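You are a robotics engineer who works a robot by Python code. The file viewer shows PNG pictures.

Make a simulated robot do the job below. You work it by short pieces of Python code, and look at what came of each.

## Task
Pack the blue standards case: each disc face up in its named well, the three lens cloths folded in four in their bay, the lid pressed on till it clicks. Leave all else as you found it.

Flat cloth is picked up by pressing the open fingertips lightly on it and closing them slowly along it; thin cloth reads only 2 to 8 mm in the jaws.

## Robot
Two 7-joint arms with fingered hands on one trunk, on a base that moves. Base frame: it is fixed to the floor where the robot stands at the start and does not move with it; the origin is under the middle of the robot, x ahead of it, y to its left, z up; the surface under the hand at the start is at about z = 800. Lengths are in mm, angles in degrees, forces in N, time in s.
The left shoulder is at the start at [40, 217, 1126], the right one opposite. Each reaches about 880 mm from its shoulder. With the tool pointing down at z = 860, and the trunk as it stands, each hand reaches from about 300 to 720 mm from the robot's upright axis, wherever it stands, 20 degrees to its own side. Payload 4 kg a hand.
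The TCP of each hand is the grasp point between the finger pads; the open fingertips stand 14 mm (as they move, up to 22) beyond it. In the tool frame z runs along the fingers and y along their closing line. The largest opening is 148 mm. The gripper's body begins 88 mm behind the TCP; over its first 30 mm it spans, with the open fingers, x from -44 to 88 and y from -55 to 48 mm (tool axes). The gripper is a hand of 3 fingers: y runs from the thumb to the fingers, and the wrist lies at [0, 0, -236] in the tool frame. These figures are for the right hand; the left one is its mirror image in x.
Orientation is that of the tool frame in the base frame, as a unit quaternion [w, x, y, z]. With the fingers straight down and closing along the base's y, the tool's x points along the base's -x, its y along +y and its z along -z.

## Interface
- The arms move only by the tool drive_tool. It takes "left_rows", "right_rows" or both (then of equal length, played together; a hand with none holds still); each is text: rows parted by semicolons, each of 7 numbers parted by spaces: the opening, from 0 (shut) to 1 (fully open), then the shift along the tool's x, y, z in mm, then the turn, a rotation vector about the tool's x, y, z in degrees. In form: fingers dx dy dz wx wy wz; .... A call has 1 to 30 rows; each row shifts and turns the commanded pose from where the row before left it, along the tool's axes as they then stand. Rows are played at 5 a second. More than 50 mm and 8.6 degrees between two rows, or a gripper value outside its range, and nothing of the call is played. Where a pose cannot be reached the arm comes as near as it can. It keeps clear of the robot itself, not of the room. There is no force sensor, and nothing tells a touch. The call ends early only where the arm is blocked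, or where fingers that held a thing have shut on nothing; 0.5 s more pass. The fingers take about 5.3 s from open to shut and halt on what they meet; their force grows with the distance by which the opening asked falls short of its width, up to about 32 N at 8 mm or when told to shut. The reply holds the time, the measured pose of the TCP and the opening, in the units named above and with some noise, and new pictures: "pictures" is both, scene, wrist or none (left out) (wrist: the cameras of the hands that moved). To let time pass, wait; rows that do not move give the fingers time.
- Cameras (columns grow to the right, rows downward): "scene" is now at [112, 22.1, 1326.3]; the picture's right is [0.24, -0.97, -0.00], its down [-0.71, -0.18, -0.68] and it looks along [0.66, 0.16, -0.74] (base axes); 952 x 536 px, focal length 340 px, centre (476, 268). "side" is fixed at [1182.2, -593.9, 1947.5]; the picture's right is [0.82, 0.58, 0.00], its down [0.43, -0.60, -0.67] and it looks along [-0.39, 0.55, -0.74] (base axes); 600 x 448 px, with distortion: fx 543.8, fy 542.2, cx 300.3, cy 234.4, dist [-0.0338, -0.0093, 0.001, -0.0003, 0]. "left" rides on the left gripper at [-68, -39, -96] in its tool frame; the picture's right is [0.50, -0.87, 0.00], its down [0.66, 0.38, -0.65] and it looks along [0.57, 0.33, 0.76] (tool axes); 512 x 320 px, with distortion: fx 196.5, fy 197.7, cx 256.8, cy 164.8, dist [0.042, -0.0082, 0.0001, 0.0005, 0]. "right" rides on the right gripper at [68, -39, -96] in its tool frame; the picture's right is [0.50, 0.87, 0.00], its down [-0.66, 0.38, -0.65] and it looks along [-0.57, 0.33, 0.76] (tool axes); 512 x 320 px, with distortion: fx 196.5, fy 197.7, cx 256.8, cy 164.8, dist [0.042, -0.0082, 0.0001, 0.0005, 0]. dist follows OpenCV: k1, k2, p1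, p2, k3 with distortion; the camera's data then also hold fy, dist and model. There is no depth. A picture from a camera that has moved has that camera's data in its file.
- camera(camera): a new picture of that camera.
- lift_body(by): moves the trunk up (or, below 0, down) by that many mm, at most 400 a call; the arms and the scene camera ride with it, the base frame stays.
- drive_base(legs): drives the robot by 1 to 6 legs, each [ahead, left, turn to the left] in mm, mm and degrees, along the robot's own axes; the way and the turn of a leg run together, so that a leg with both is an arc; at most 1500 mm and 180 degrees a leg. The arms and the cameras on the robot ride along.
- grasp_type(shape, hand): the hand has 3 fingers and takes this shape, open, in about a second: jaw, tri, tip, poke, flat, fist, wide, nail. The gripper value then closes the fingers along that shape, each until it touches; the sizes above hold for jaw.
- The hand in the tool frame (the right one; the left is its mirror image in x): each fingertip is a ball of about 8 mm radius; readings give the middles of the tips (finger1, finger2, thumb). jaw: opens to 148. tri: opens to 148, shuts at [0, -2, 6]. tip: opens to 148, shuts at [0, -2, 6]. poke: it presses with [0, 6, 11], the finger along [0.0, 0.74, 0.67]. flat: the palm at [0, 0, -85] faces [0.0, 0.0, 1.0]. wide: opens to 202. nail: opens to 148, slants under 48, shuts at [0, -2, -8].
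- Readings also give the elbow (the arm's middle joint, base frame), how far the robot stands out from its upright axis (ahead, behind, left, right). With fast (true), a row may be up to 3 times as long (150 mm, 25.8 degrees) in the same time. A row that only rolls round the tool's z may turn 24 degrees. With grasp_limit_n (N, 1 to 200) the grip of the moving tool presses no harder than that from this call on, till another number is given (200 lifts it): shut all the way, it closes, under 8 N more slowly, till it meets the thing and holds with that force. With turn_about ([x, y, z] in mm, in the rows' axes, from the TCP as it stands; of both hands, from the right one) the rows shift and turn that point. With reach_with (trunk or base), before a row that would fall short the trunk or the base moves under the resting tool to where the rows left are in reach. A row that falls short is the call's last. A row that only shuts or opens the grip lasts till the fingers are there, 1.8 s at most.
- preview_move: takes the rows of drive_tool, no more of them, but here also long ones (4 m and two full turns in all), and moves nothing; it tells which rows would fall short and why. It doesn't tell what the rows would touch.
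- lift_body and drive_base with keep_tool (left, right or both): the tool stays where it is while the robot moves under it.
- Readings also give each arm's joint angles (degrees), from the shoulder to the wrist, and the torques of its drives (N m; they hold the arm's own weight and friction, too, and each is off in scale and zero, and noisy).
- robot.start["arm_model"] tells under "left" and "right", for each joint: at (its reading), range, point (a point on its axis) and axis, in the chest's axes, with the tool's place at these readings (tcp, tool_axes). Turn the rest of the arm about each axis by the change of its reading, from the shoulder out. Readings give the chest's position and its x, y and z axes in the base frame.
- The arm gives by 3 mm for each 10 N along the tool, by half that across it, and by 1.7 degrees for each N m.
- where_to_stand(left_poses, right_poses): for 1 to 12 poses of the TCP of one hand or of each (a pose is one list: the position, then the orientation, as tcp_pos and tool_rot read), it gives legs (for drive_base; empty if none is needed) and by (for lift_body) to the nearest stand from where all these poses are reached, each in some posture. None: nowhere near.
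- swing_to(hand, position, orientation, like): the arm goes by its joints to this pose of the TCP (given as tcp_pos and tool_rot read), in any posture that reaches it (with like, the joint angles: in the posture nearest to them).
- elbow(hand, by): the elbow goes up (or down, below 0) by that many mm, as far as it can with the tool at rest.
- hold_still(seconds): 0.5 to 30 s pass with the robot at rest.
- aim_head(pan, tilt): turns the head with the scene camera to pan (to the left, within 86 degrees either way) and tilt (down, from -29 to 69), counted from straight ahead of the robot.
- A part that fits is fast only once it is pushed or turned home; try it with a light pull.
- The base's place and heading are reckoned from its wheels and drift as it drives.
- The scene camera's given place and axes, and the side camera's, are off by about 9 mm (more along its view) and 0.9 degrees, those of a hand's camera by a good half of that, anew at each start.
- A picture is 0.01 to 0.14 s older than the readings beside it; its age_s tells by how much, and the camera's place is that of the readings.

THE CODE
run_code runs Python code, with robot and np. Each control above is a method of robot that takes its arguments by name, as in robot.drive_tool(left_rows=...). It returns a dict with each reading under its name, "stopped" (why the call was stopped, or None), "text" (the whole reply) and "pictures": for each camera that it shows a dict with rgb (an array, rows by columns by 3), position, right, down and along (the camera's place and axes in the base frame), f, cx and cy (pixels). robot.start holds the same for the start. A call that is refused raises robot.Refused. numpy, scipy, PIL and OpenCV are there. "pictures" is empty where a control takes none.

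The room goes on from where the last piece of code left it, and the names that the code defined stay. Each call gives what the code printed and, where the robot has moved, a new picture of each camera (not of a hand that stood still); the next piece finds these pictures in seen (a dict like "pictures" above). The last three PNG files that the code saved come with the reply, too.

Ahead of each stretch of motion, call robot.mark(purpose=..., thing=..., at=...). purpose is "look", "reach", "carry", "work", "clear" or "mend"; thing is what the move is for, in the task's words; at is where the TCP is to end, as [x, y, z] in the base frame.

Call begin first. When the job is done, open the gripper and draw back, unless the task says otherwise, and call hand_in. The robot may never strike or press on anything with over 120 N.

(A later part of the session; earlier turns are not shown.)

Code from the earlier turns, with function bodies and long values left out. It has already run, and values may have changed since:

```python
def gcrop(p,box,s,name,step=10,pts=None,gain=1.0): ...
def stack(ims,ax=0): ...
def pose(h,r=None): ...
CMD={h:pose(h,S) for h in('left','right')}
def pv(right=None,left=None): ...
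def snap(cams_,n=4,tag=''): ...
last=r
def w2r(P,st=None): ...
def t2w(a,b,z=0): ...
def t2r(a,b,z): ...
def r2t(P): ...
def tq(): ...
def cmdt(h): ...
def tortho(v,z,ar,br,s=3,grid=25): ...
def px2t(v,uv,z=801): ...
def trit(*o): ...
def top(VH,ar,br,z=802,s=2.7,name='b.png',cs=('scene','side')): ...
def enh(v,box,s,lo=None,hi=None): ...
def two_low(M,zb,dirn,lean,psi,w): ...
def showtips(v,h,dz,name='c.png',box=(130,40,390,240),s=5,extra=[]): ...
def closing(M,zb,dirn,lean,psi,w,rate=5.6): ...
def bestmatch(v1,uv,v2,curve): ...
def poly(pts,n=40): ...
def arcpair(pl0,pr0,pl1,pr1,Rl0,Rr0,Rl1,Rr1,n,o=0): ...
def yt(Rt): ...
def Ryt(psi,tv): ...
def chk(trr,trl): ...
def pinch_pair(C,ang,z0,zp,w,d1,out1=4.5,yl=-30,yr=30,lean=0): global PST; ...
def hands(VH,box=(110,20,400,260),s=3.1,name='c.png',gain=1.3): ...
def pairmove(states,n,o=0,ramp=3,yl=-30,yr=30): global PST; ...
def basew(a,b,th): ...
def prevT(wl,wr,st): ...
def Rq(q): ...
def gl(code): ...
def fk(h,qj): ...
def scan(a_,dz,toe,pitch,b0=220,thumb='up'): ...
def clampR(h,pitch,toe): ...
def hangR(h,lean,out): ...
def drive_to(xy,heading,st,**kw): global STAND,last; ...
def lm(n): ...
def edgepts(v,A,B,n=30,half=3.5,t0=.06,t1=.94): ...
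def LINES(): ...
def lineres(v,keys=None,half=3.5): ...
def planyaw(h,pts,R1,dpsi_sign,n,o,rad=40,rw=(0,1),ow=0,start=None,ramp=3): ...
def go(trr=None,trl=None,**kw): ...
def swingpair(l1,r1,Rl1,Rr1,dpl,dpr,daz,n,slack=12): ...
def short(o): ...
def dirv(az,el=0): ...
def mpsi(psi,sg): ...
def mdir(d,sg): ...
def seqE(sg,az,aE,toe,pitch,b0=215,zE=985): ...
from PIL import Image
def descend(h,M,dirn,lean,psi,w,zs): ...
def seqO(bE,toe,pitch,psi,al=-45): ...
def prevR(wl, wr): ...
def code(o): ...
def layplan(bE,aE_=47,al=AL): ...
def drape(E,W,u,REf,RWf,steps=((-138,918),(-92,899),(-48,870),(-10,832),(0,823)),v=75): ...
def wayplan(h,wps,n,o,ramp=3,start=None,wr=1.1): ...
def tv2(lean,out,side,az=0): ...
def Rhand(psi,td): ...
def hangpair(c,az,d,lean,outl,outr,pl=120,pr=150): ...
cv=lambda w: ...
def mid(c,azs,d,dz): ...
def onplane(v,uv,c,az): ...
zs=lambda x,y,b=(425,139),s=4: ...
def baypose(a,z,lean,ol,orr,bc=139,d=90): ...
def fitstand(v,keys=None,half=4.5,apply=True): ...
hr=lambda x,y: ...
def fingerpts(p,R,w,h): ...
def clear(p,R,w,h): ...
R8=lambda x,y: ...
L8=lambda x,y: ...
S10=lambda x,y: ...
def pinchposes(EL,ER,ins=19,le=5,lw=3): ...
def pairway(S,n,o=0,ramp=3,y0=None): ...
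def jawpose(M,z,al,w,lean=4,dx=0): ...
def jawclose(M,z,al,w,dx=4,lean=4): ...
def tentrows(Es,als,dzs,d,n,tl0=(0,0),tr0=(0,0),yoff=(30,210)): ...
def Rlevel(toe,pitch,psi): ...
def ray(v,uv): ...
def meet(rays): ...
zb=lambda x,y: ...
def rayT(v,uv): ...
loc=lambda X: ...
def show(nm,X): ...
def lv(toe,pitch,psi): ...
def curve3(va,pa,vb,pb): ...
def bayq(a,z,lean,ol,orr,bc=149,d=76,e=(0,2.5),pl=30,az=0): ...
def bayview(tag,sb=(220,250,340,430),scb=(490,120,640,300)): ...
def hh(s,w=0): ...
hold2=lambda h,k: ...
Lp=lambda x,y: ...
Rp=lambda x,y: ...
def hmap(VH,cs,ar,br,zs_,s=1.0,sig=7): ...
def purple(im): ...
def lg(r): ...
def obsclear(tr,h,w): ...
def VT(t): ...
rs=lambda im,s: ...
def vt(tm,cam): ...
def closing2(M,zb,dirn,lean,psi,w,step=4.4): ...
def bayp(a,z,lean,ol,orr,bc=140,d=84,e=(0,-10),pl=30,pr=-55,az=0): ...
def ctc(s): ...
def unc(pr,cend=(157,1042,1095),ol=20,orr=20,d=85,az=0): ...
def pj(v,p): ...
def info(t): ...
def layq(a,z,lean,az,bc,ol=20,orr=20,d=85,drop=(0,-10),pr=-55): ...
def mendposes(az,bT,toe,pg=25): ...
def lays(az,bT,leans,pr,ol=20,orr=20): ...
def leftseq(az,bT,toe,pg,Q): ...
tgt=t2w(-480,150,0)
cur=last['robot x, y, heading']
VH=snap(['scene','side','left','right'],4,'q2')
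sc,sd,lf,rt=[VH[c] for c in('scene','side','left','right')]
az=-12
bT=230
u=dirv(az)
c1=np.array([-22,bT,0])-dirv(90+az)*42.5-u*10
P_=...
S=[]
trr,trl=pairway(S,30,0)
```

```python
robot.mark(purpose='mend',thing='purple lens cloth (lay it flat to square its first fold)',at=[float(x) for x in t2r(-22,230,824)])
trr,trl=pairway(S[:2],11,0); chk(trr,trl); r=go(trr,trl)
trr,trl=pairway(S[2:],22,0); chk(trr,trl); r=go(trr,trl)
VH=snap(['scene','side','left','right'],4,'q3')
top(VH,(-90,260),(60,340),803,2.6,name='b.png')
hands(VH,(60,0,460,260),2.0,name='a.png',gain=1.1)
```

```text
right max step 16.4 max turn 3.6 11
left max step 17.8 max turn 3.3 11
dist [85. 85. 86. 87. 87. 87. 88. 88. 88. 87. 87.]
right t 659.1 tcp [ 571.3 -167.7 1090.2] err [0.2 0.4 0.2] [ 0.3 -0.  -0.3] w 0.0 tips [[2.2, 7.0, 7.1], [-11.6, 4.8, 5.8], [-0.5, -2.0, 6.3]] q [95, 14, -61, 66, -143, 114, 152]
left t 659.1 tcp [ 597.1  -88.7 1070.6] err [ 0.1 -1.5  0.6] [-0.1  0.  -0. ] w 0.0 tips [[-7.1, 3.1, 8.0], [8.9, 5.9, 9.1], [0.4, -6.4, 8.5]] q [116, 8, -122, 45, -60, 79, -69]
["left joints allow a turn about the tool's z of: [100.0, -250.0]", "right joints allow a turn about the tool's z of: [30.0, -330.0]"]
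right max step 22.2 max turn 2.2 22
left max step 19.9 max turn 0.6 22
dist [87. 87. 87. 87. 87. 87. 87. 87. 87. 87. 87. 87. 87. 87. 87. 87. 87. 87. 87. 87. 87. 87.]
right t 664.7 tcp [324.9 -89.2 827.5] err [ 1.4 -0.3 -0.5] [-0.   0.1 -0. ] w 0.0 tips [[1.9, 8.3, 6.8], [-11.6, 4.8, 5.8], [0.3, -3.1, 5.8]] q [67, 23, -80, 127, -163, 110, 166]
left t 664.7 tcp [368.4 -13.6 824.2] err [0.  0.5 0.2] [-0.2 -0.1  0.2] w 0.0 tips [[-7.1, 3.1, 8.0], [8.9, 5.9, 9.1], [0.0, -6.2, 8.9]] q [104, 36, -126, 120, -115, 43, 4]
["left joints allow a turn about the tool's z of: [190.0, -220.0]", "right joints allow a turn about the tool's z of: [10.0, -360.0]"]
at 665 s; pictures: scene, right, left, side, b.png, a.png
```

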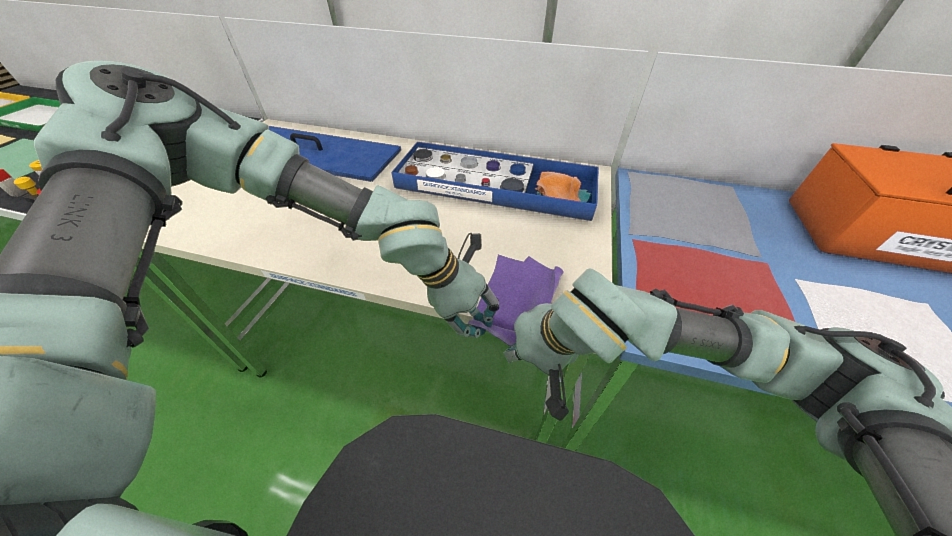

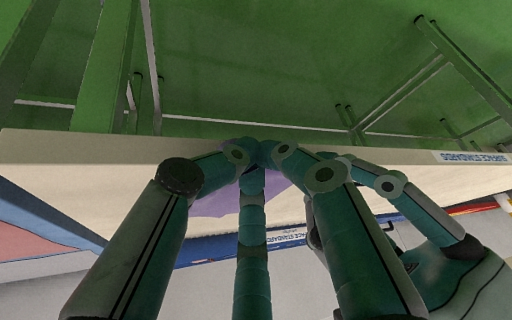

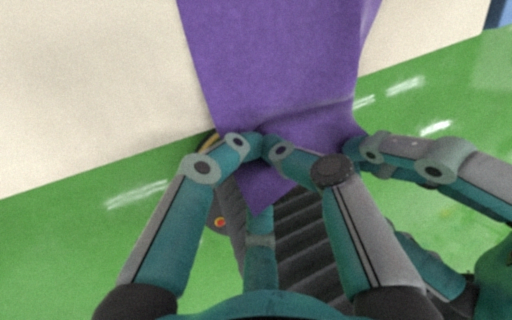

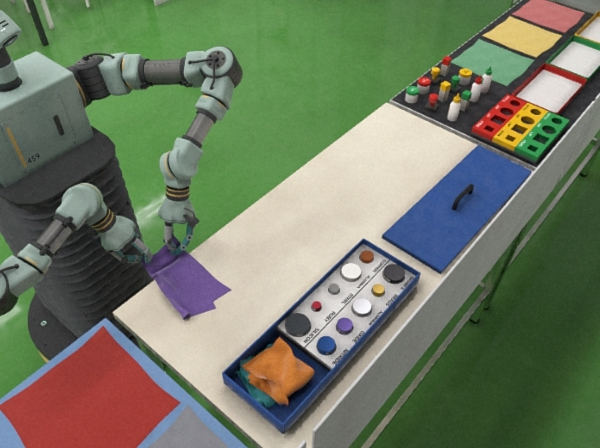

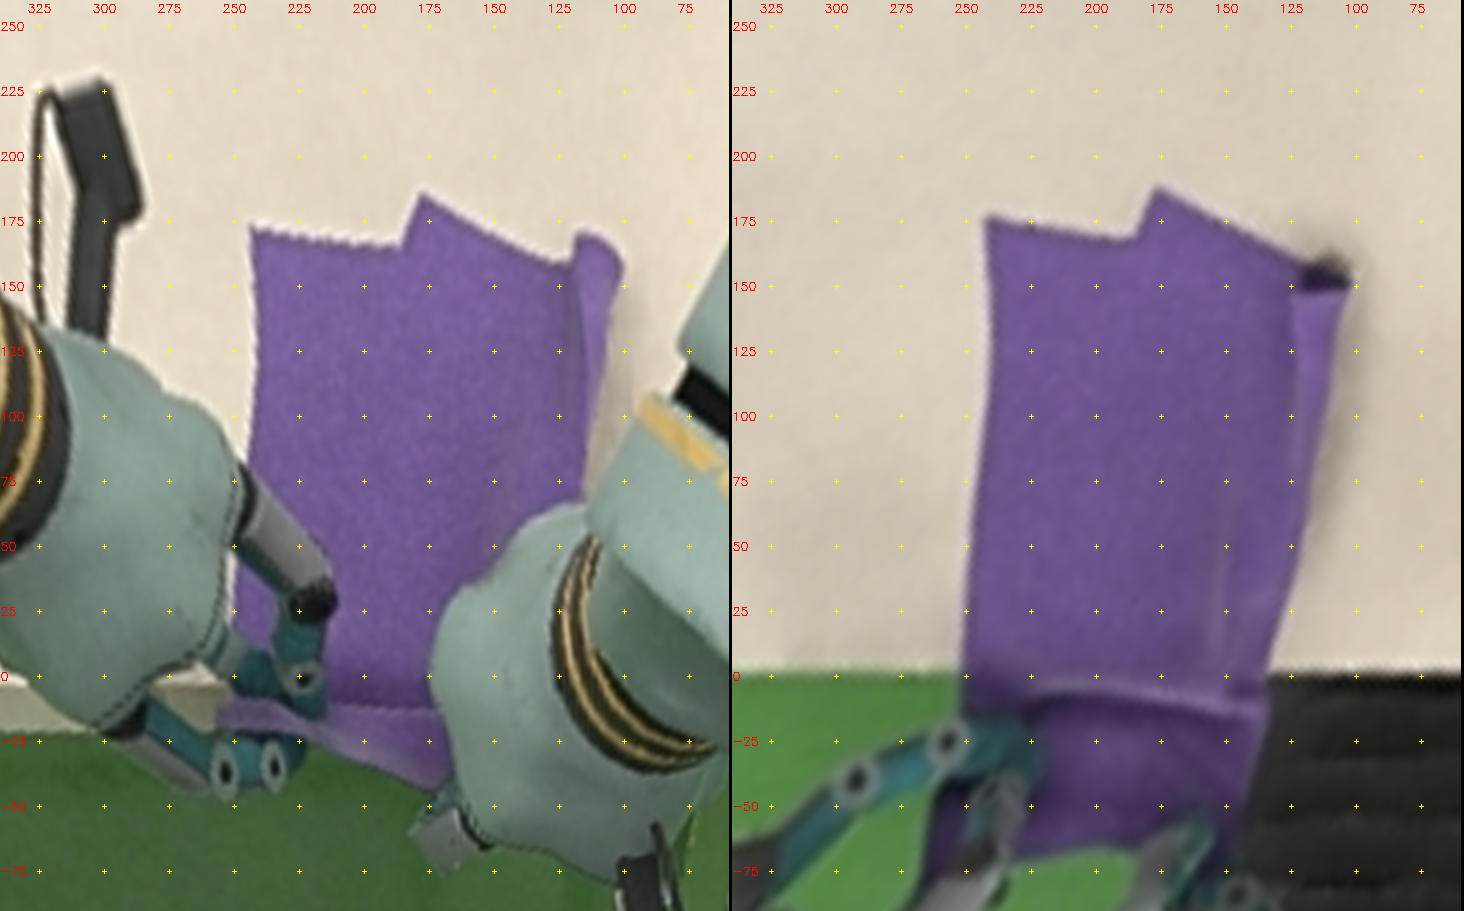

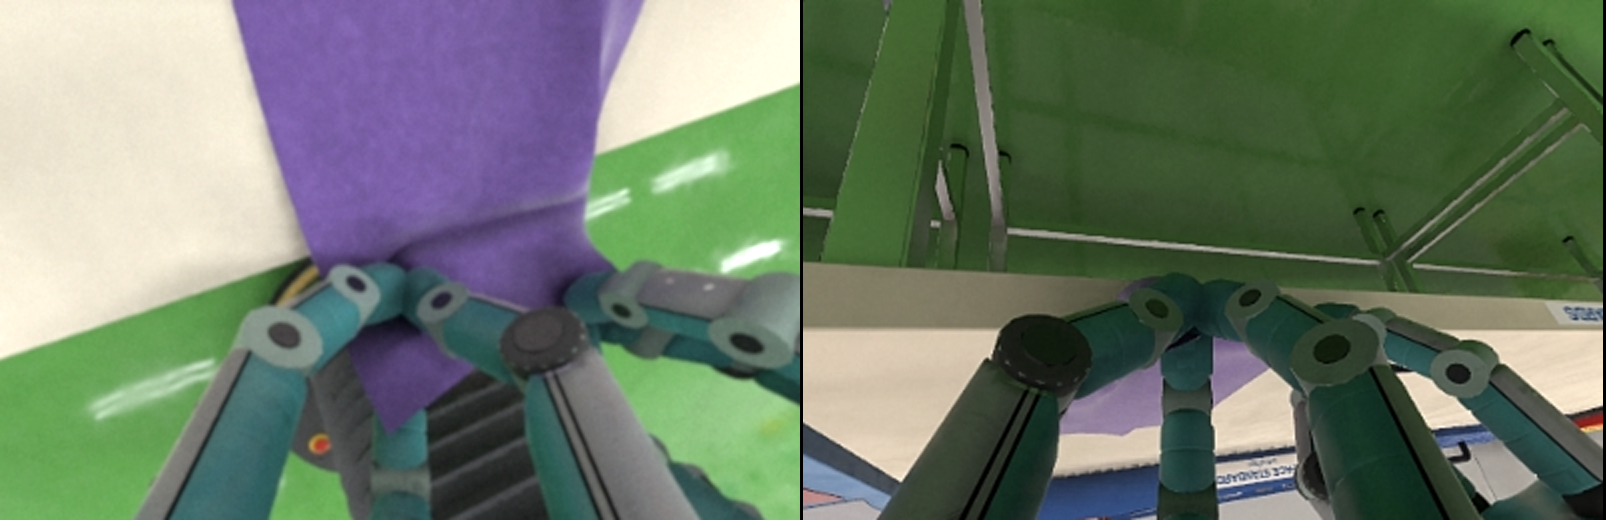

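```python
od=36/148; Rd=Rlevel(-46,62,30); tipv=np.array([22,12.5,5.8])
def tcp_for(tip): return np.array(tip,float)-Rd@tipv
ph=tcp_for((158,232,826)); print(ph,Rd@tipv,[Rd@np.array(v) for v in((-22,12.5,5.8),(0,-25.5,5.8))])
y0=(18,(113,24.4))
tr0=[(od,)+CMD['left']]*2
tr1=wayplan('left',[((-26,235,868),16,(116,25)),((40,240,882),4,(124,26)),(ph+[-25,0,22],)+lv(-46,62,30),(ph,)+lv(-46,62,30)],od*0+16,od)
chk(None,tr0+tr1); print(pv(None,tr0+tr1))
robot.mark(purpose='mend',thing='purple lens cloth (slide its top layer square)',at=[float(x) for x in t2r(*ph)])
r=go(None,tr0+tr1)
VH=snap(['scene','side','left'],4,'q4')
top(VH,(-90,260),(60,340),803,2.4,name='b.png')
Image.fromarray(tortho(VH['left'],802,(60,230),(110,300),4)).save('a.png')
```

```text
[171.8 218.  843. ] [-13.8  14.  -17. ] [array([25.4,  5.1,  0.9]), array([ -6.2, -25.4,   0.9])]
Traceback (most recent call last):
  File "code296", line 6, in <module>
    tr1=wayplan('left',[((-26,235,868),16,(116,25)),((40,240,882),4,(124,26)),(ph+[-25,0,22],)+lv(-46,62,30),(ph,)+lv(-46,62,30)],od*0+16,od)
  File "code154", line 8, in wayplan
    for i,t in enumerate(prof(n,ramp)):
                         ~~~~^^^^^^^^
  File "code12", line 21, in prof
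    v=np.array([min(1,(i+1)/(ramp+.5),(n-i)/(ramp+.5)) for i in range(n)])
                                                                ~~~~~^^^
TypeError: 'float' object cannot be interpreted as an integer
at 665 s; pictures: none, as the robot has not moved
```

```python
tr1=wayplan('left',[((-26,235,868),16,(116,25)),((40,240,882),4,(124,26)),(ph+[-25,0,22],)+lv(-46,62,30),(ph,)+lv(-46,62,30)],15,od)
chk(None,tr0+tr1); print(pv(None,tr0+tr1))
robot.mark(purpose='mend',thing='purple lens cloth (slide its top layer square)',at=[float(x) for x in t2r(*ph)])
r=go(None,tr0+tr1)
VH=snap(['scene','side','left'],4,'q4')
top(VH,(-90,260),(60,340),803,2.4,name='b.png')
Image.fromarray(tortho(VH['left'],802,(60,230),(110,300),4)).save('a.png')
```

```text
left max step 26.3 max turn 5.3 17
every row is in reach
left t 670.0 tcp [560.3 -44.5 842.9] err [ 0.3  0.8 -0.1] [-0.1 -0.1 -0. ] w 37.8 tips [[-23.4, 13.2, 5.7], [22.9, 13.2, 4.8], [-0.5, -26.3, 6.3]] q [100, 23, -121, 80, -90, 43, -64]
["left joints allow a turn about the tool's z of: [100.0, -240.0]"]
at 670 s; pictures: scene, left, side, b.png, a.png
```

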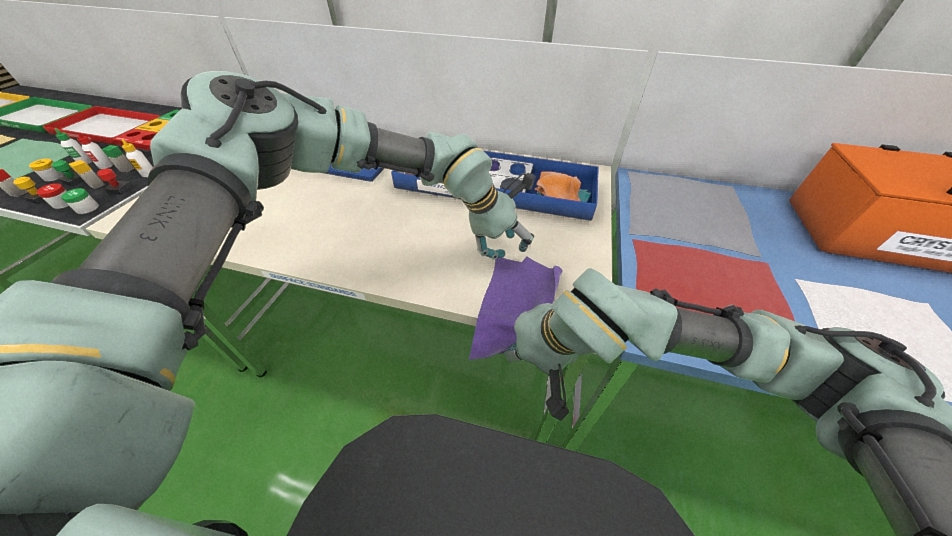

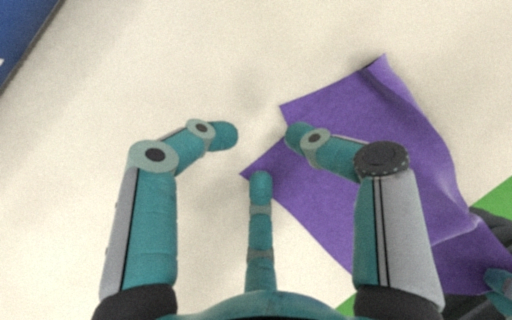

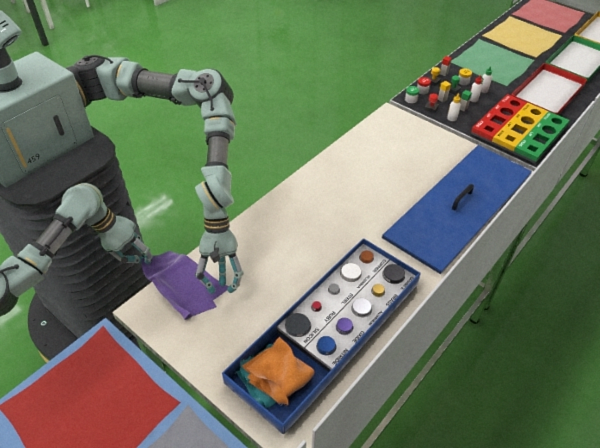

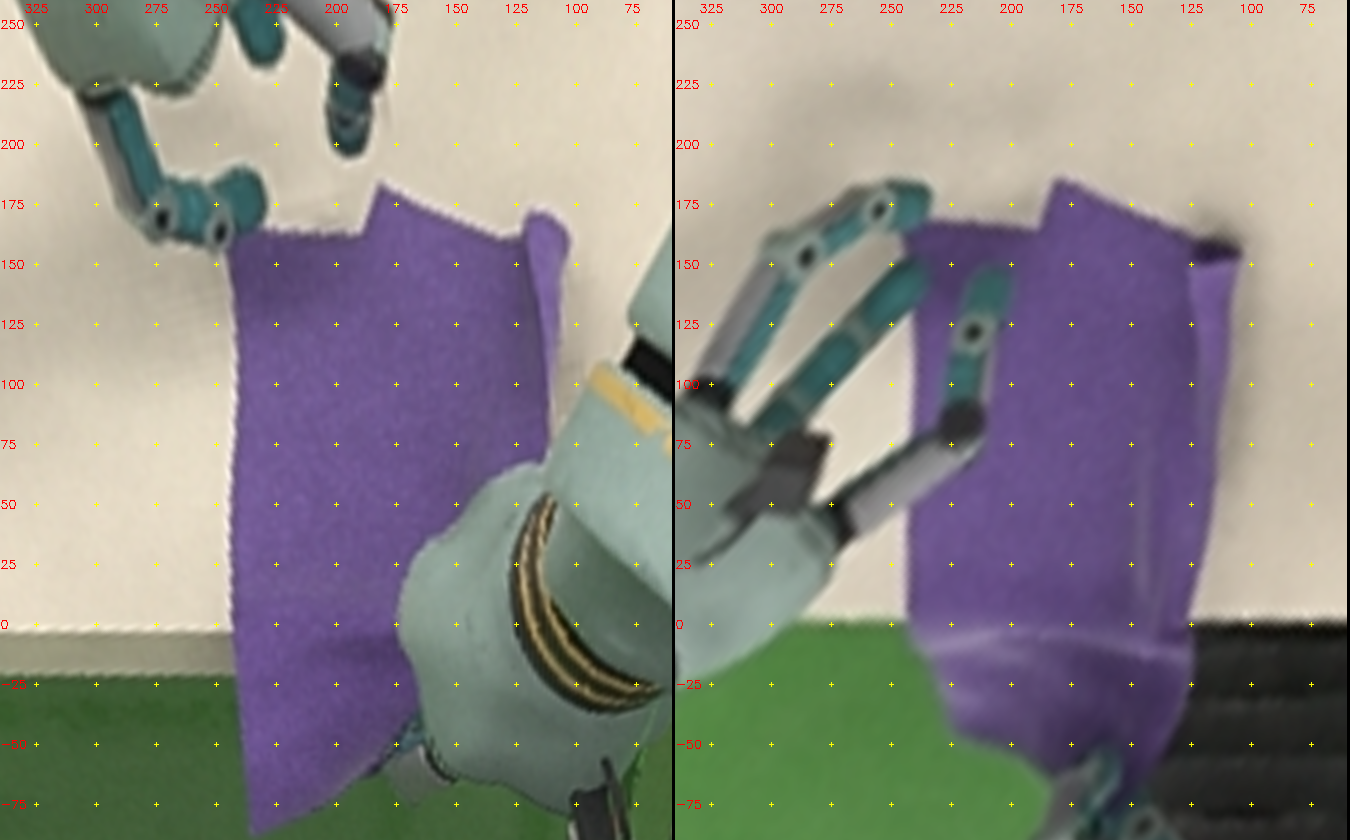

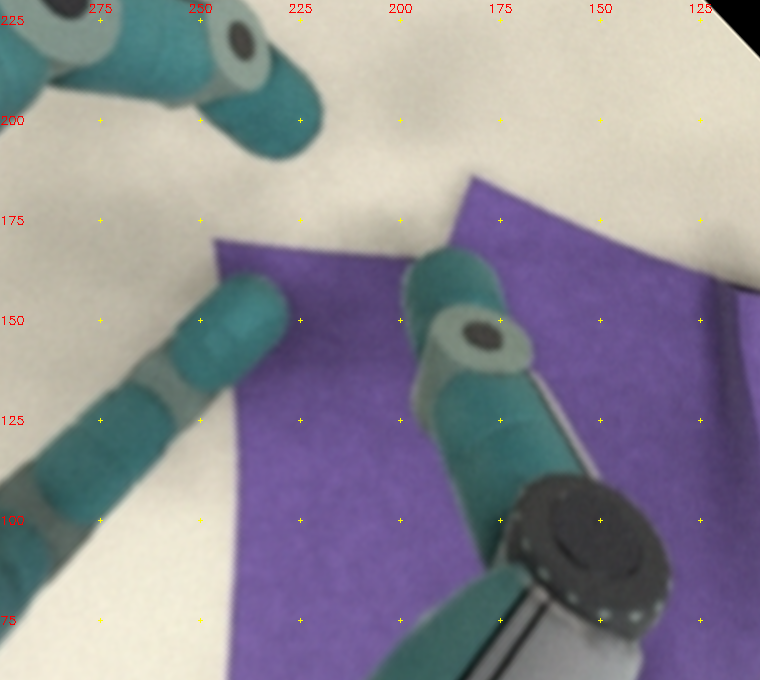

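```python
tipv=np.array([22.9,13.2,5.2])
p0=tcp_for((155,234,808))
tq0=np.array(last['left_joint torques'])
trl=wayplan('left',[(p0,)+lv(-46,62,30)],4,od,ramp=1)
r=go(None,trl)
p,R=pose('left'); print('tips',[np.round(r2t(p+R@np.array(t)),1) for t in last['left_fingertips']],np.array(last['left_joint torques'])-tq0)
VH=snap(['left'],4,'q5')
Image.fromarray(tortho(VH['left'],802,(60,230),(110,300),4)).save('a.png')
```

```text
left t 671.2 tcp [558.1 -43.6 825.3] err [0.2 0.6 0.3] [-0.1 -0.1 -0. ] w 37.5 tips [[-23.4, 13.2, 5.7], [21.7, 13.2, 5.4], [-0.5, -26.3, 6.3]] q [98, 23, -122, 80, -91, 41, -63]
["left joints allow a turn about the tool's z of: [100.0, -250.0]"]
tips [array([196.6, 225. , 826.7]), array([156.3, 234.2, 808.6]), array([163.9, 193.2, 826.1])] [-1.  -0.1 -0.1  1.8 -0.1 -0.1  0.1]
at 671 s; pictures: scene, left, side, a.png
```

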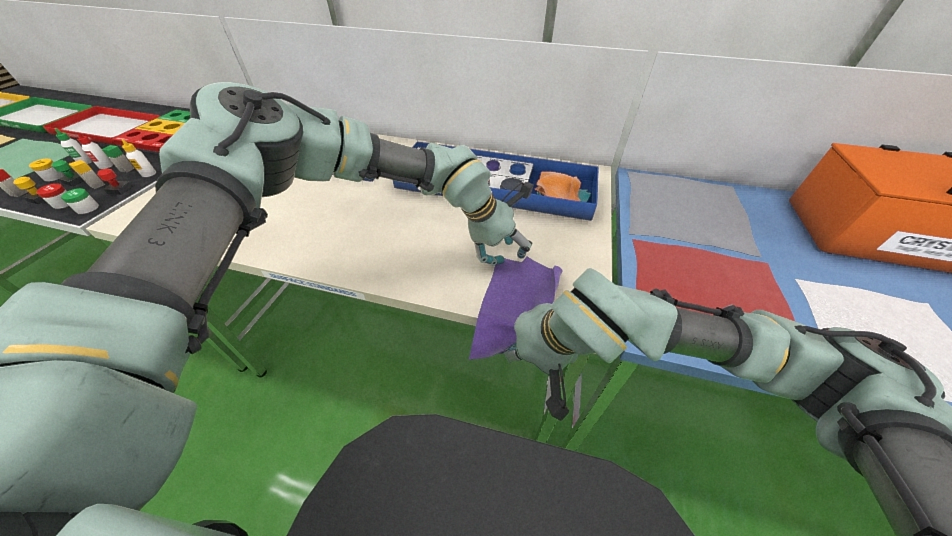

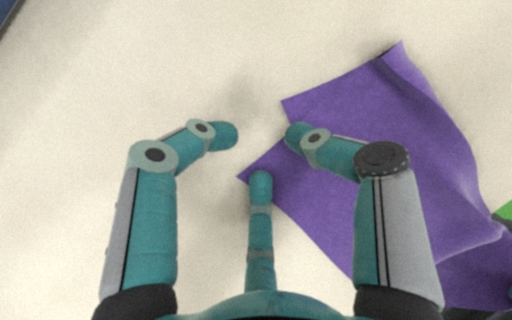

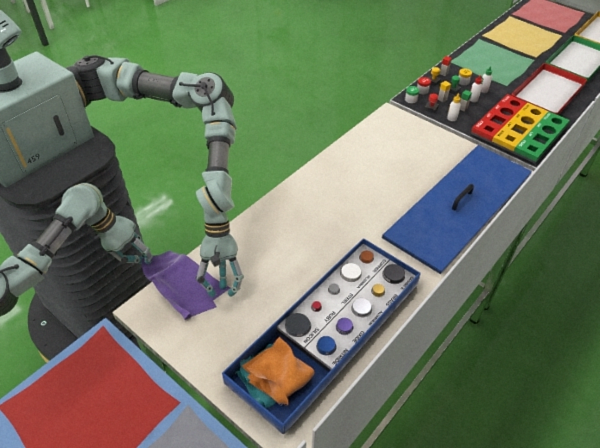

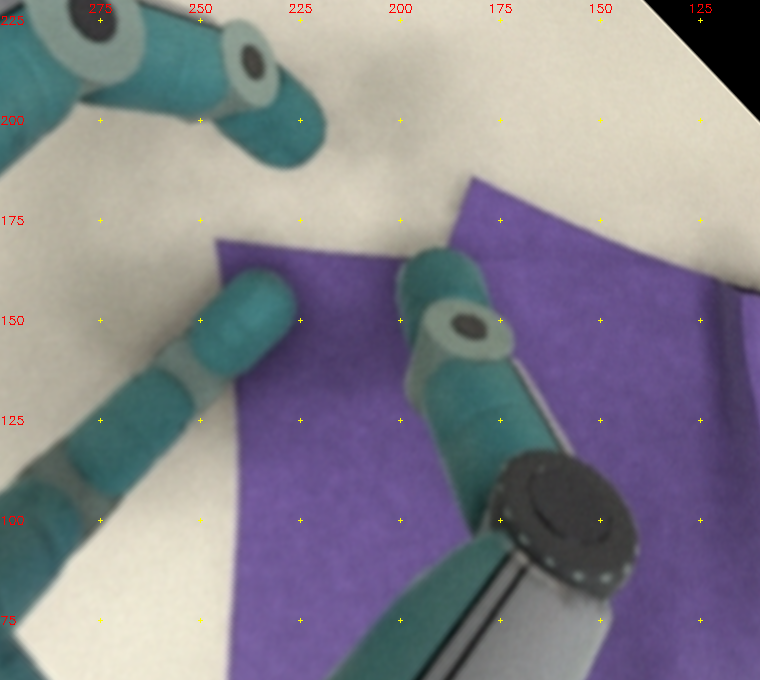

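```python
Wp=np.array([-57,152.]); wps=[]
for ang,r_,z in((18,226.8,807.2),(13,226.3,807.2),(7.3,226,807.4)):
    wps.append((tcp_for(np.r_[Wp+r_*dirv(ang)[:2],z]),)+lv(-46,62,30))
trl=wayplan('left',wps,8,od,ramp=2); chk(None,trl)
r=go(None,trl)
p,R=pose('left'); print('tips',[np.round(r2t(p+R@np.array(t)),1) for t in last['left_fingertips']])
VH=snap(['scene','side','left'],4,'q6')
top(VH,(-90,260),(60,340),803,2.4,name='b.png')
Image.fromarray(tortho(VH['left'],802,(20,230),(70,260),4)).save('a.png')
```

```text
left max step 8.6 max turn 0.0 8
left t 673.4 tcp [564.8 -97.6 825.5] err [0.1 0.8 1.1] [ 0. -0.  0.] w 37.2 tips [[-23.4, 13.2, 5.7], [21.9, 12.2, 6.4], [-0.5, -26.3, 6.3]] q [96, 15, -120, 73, -90, 43, -62]
["left joints allow a turn about the tool's z of: [100.0, -250.0]"]
tips [array([208.6, 172. , 826.9]), array([168.2, 180. , 808.1]), array([175.9, 140.1, 826.3])]
at 673 s; pictures: scene, left, side, b.png, a.png
```

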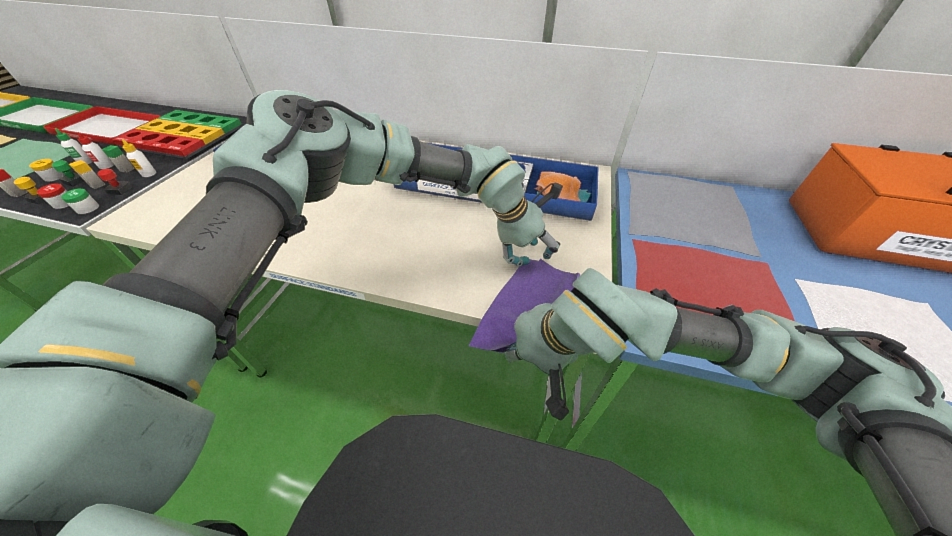

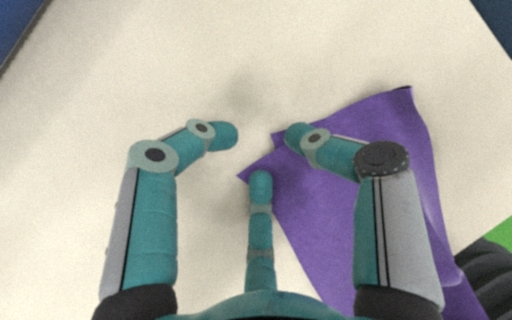

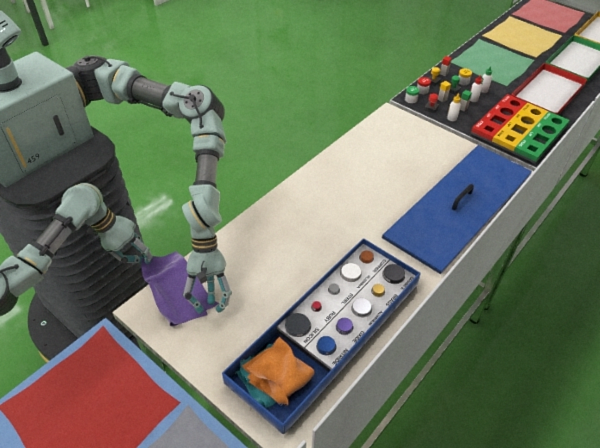

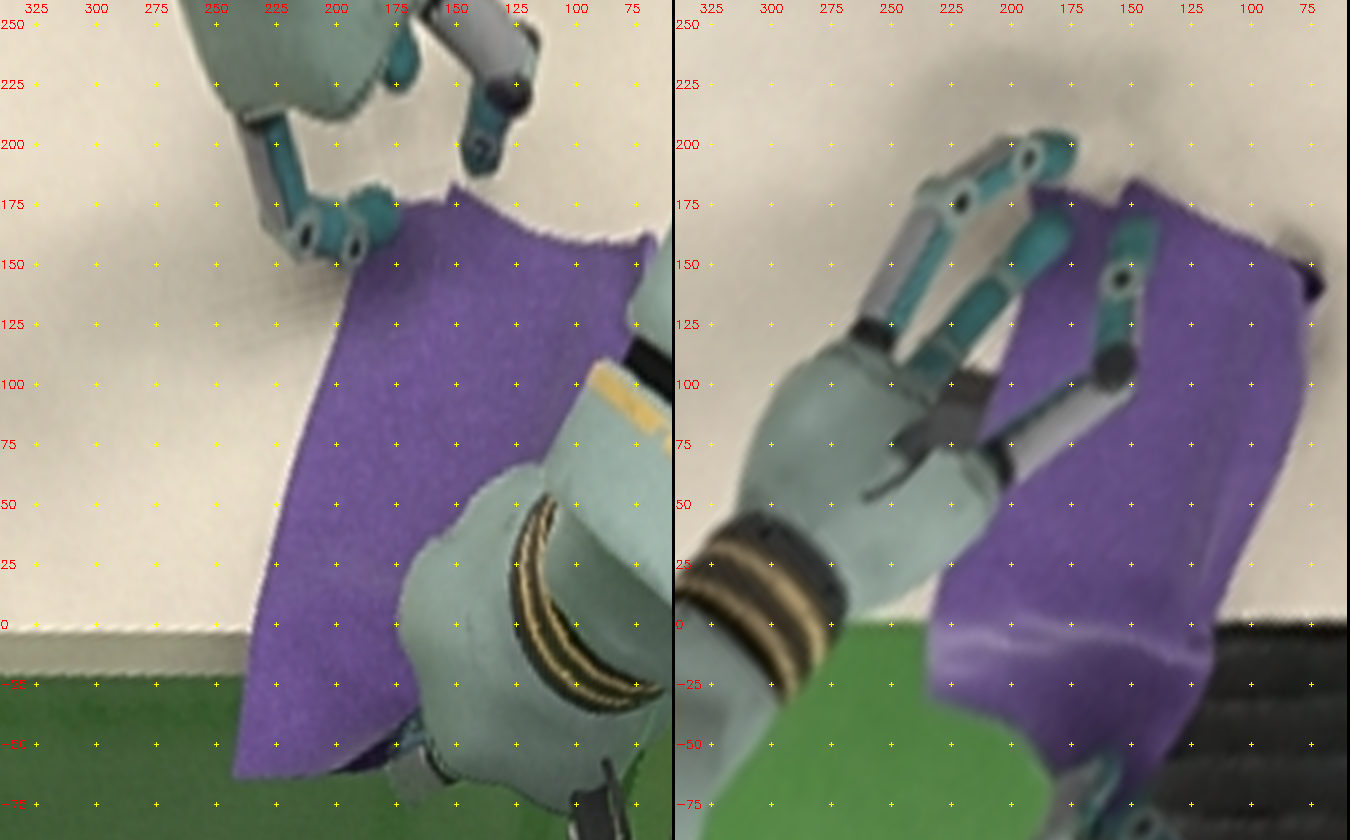

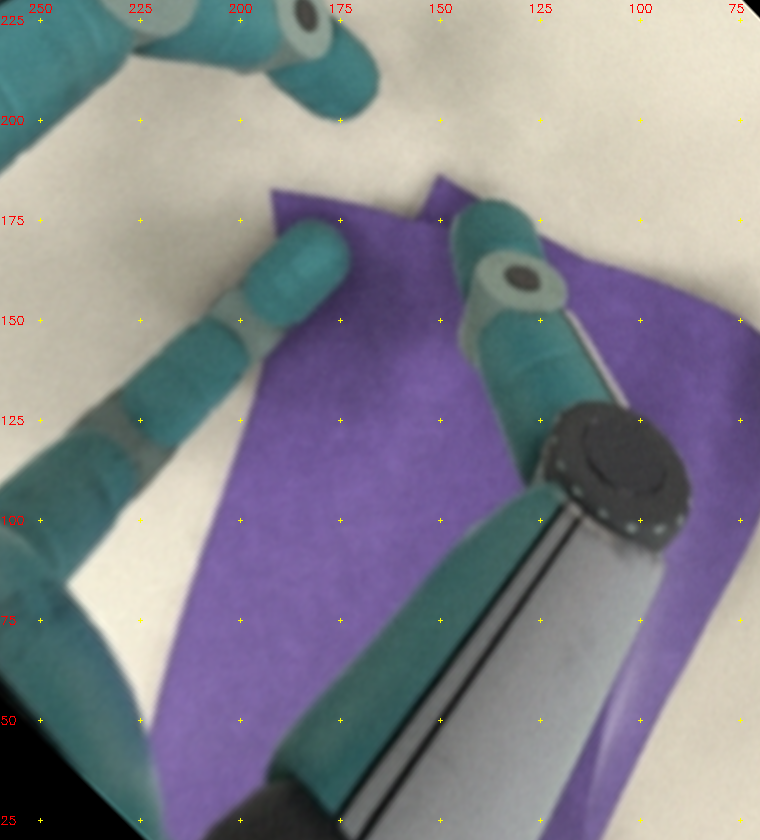

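```python
VH.update(snap(['right'],4,'q6'))
Image.fromarray(stack([enh(VH['scene'],(455,245,590,370),6),enh(VH['side'],(130,240,230,335),8)],1)).save('a.png')
Image.fromarray(stack([enh(VH['right'],(170,90,420,260),3.4),enh(VH['left'],(230,60,512,320),2.6)],1)).save('b.png')
```

```text
at 673 s; pictures: a.png, b.png
```

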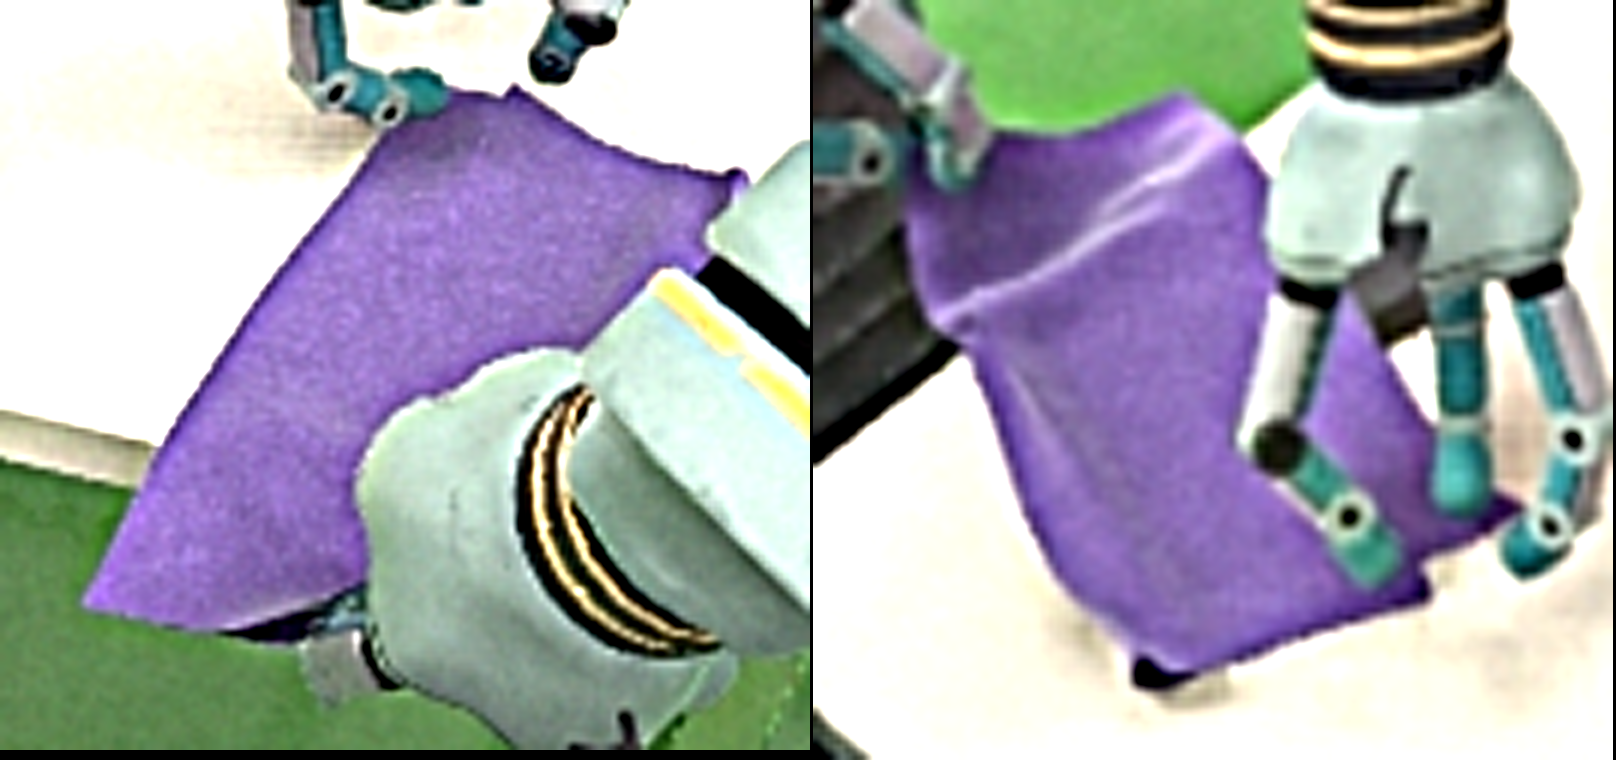

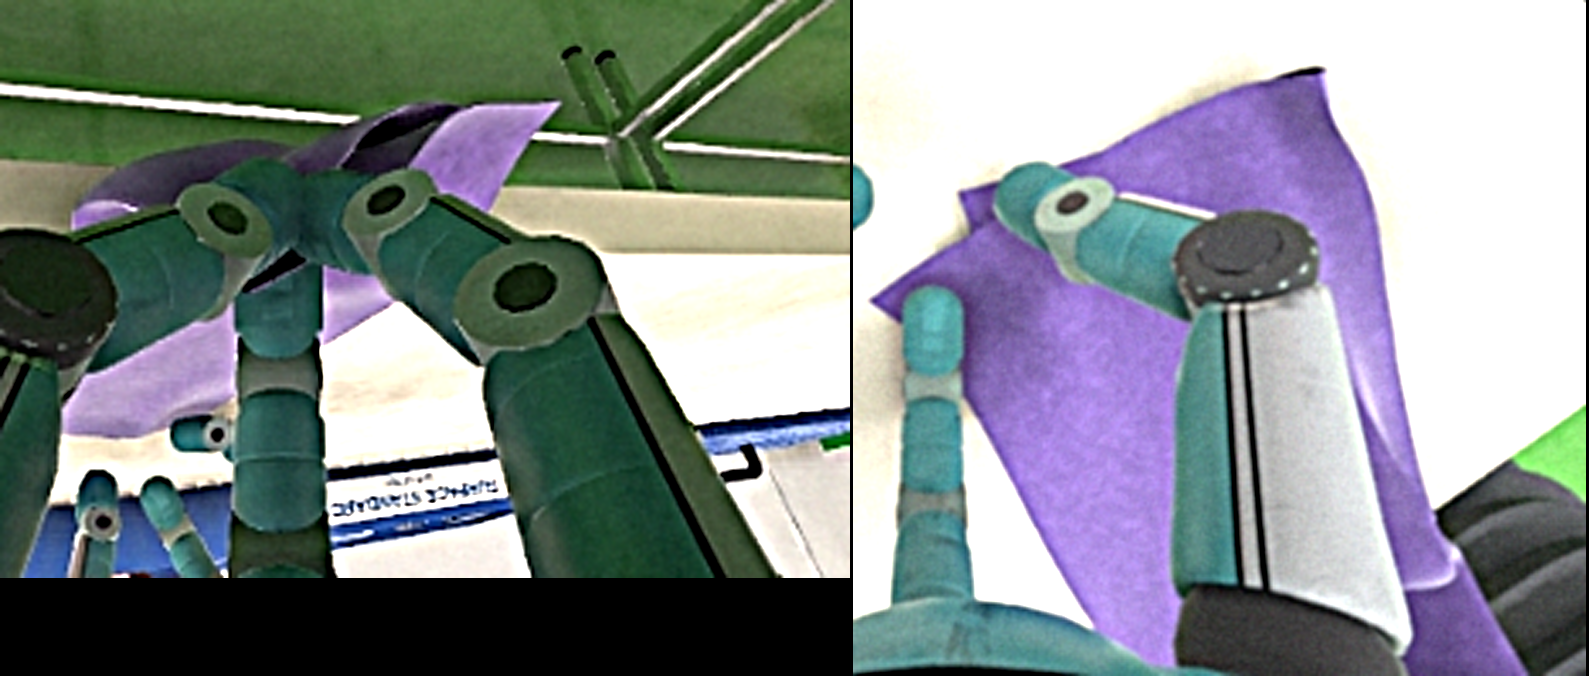

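```python
wps=[]
for ang,r_,z in((3,226,807.4),(-1.5,225.5,807.4)):
    wps.append((tcp_for(np.r_[Wp+r_*dirv(ang)[:2],z]),)+lv(-46,62,30))
trl=wayplan('left',wps,4,od,ramp=1); chk(None,trl)
r=go(None,trl)
p,R=pose('left'); print('tips',[np.round(r2t(p+R@np.array(t)),1) for t in last['left_fingertips']])
VH=snap(['scene','side','left','right'],4,'q7')
top(VH,(-90,240),(10,290),803,2.4,name='b.png')
Image.fromarray(stack([tortho(VH['left'],802,(20,230),(20,210),3.5),enh(VH['right'],(170,90,420,260),3.4)],1)).save('a.png')
```

```text
left max step 10.4 max turn 0.0 4
left t 674.6 tcp [ 562.3 -132.2  825.9] err [-0.1  0.8  1.5] [0.  0.1 0.1] w 37.2 tips [[-23.4, 13.2, 5.7], [22.8, 13.0, 5.8], [-0.5, -26.3, 6.3]] q [96, 11, -120, 70, -91, 44, -60]
["left joints allow a turn about the tool's z of: [110.0, -250.0]"]
tips [array([209.6, 137.3, 827.2]), array([168.4, 146.4, 808.5]), array([177. , 105.4, 826.7])]
at 675 s; pictures: scene, left, side, b.png, a.png
```

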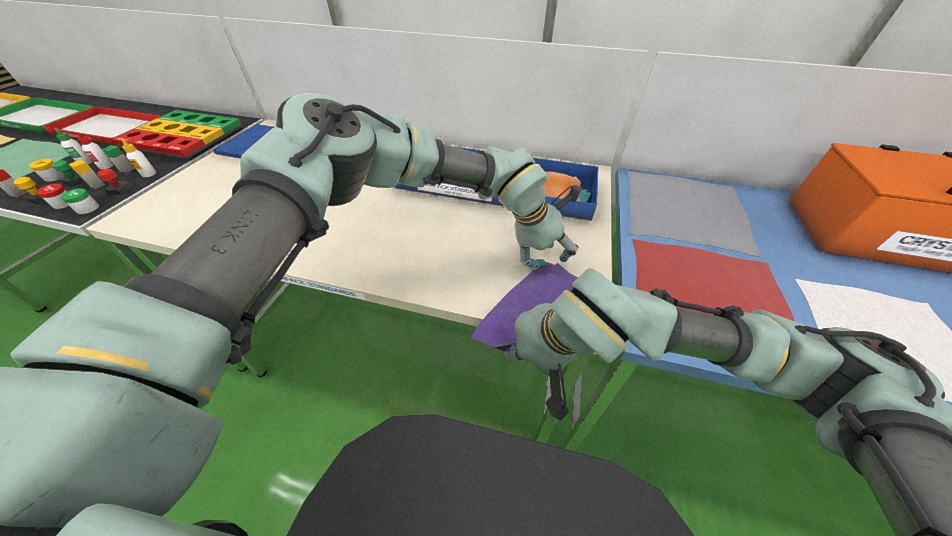

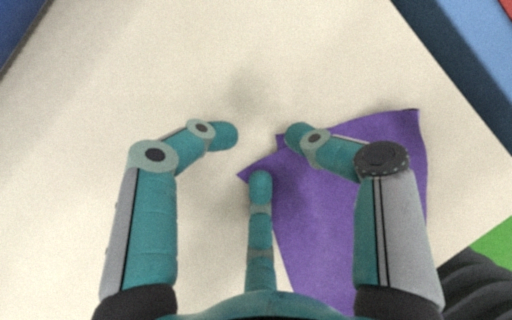

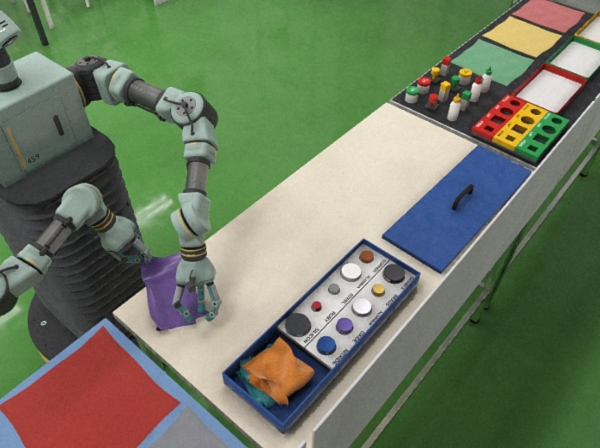

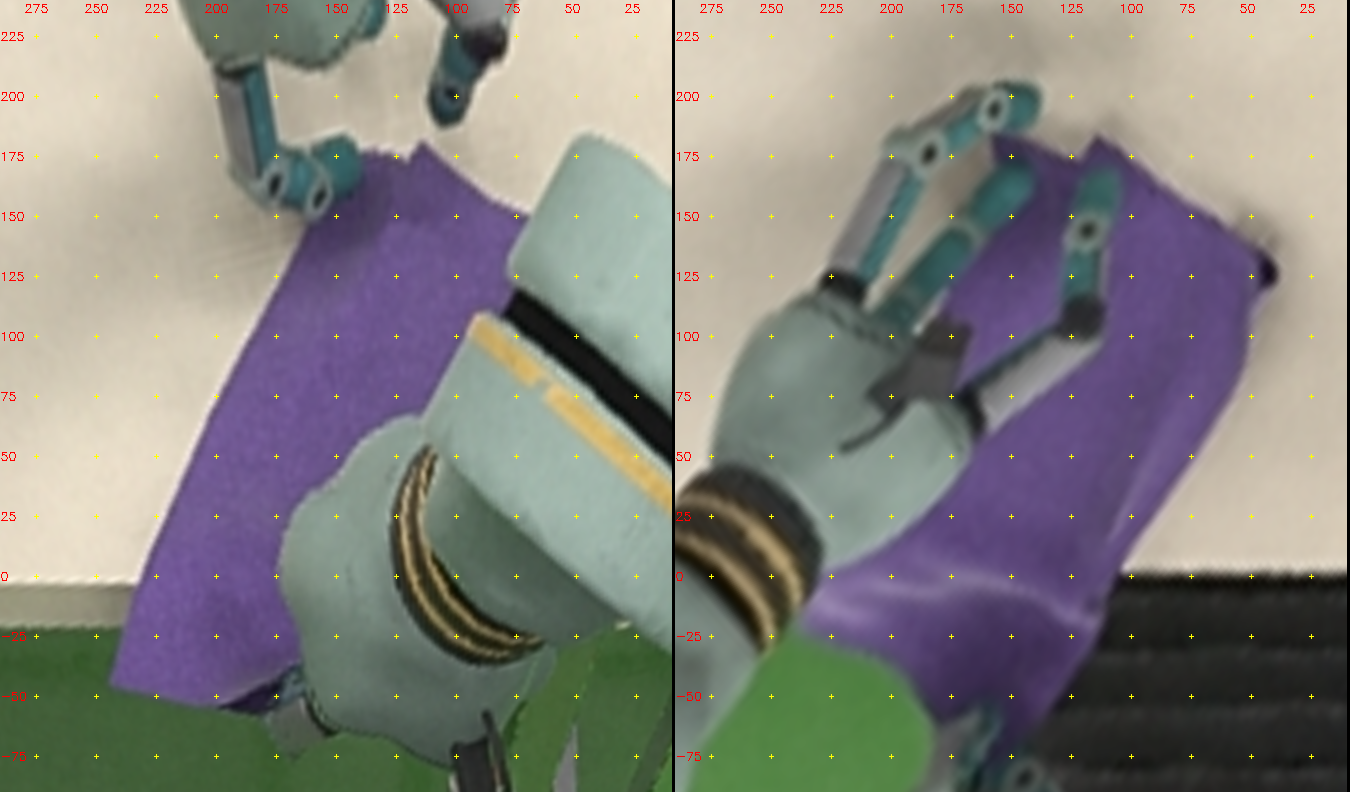

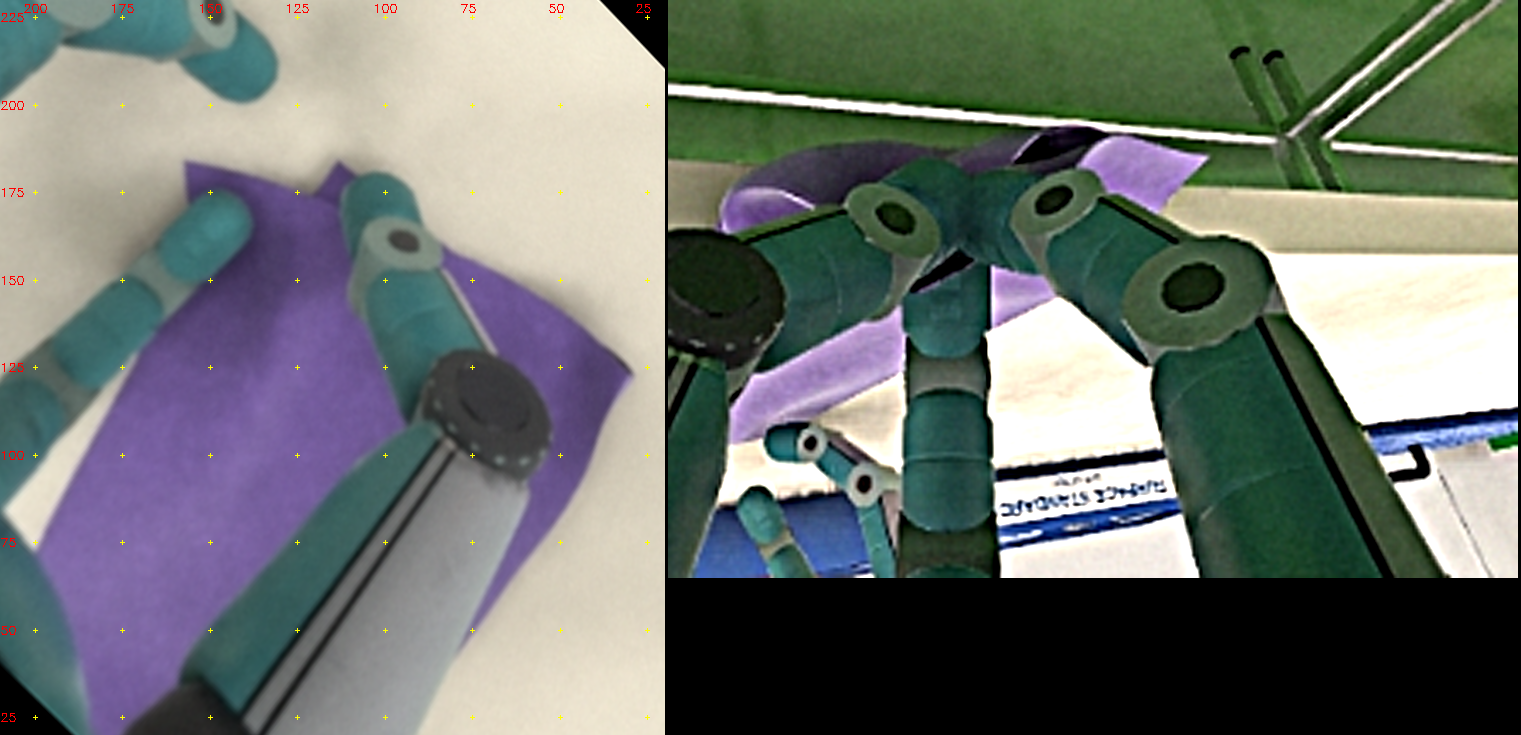

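```python
print(VT('p2')['scene']['read']['left_fingertips'],VT('p2')['scene']['read']['left_grip_width'])
def tipS(w): r_=8+w/2; return np.array([r_*.866,r_*.5,6.])
def tipT(w): r_=8+w/2; return np.array([0,-r_,6.])
Rs=Rhand(-54,(156,11)); w1=66
ps=np.array([168,146,822.])-Rs@tipS(w1); print(ps,ps+Rs@tipT(w1),ps+Rs@(tipS(w1)*[-1,1,1]))
pm=cmdt('left')+[0,-3,12]
trl=wayplan('left',[(pm,-20,(136,27)),(ps,-54,(156,11))],8,[od,w1/148],ramp=2); chk(None,trl)
r=go(None,trl)
p,R=pose('left'); print('tips',[np.round(r2t(p+R@np.array(t)),1) for t in last['left_fingertips']])
VH=snap(['scene','side','left'],4,'q8')
top(VH,(-90,240),(10,290),803,2.4,name='b.png')
Image.fromarray(stack([tortho(VH['left'],802,(20,230),(20,210),3.5),enh(VH['left'],(150,40,450,300),2.8)],1)).save('a.png')
```

```text
[[-34.8, 19.6, 6.9], [35.4, 20.1, 5.8], [0.2, -40.0, 6.2]] 63.8
[170.9 105.8 831.8] [139.1  81.1 822. ] [208.7  89.  833.7]
left max step 7.3 max turn 8.9 8
Traceback (most recent call last):
  File "code302", line 8, in <module>
    r=go(None,trl)
  File "code126", line 9, in go
    return play(trr,trl,**kw)
  File "code12", line 56, in play
    r=robot.drive_tool(**{h+'_rows':torows(h,t[i:i+30]) for h,t in trs.items()},**kw)
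Refused: row 6 steps farther than a row can; nothing moved
at 675 s; pictures: scene, side
```

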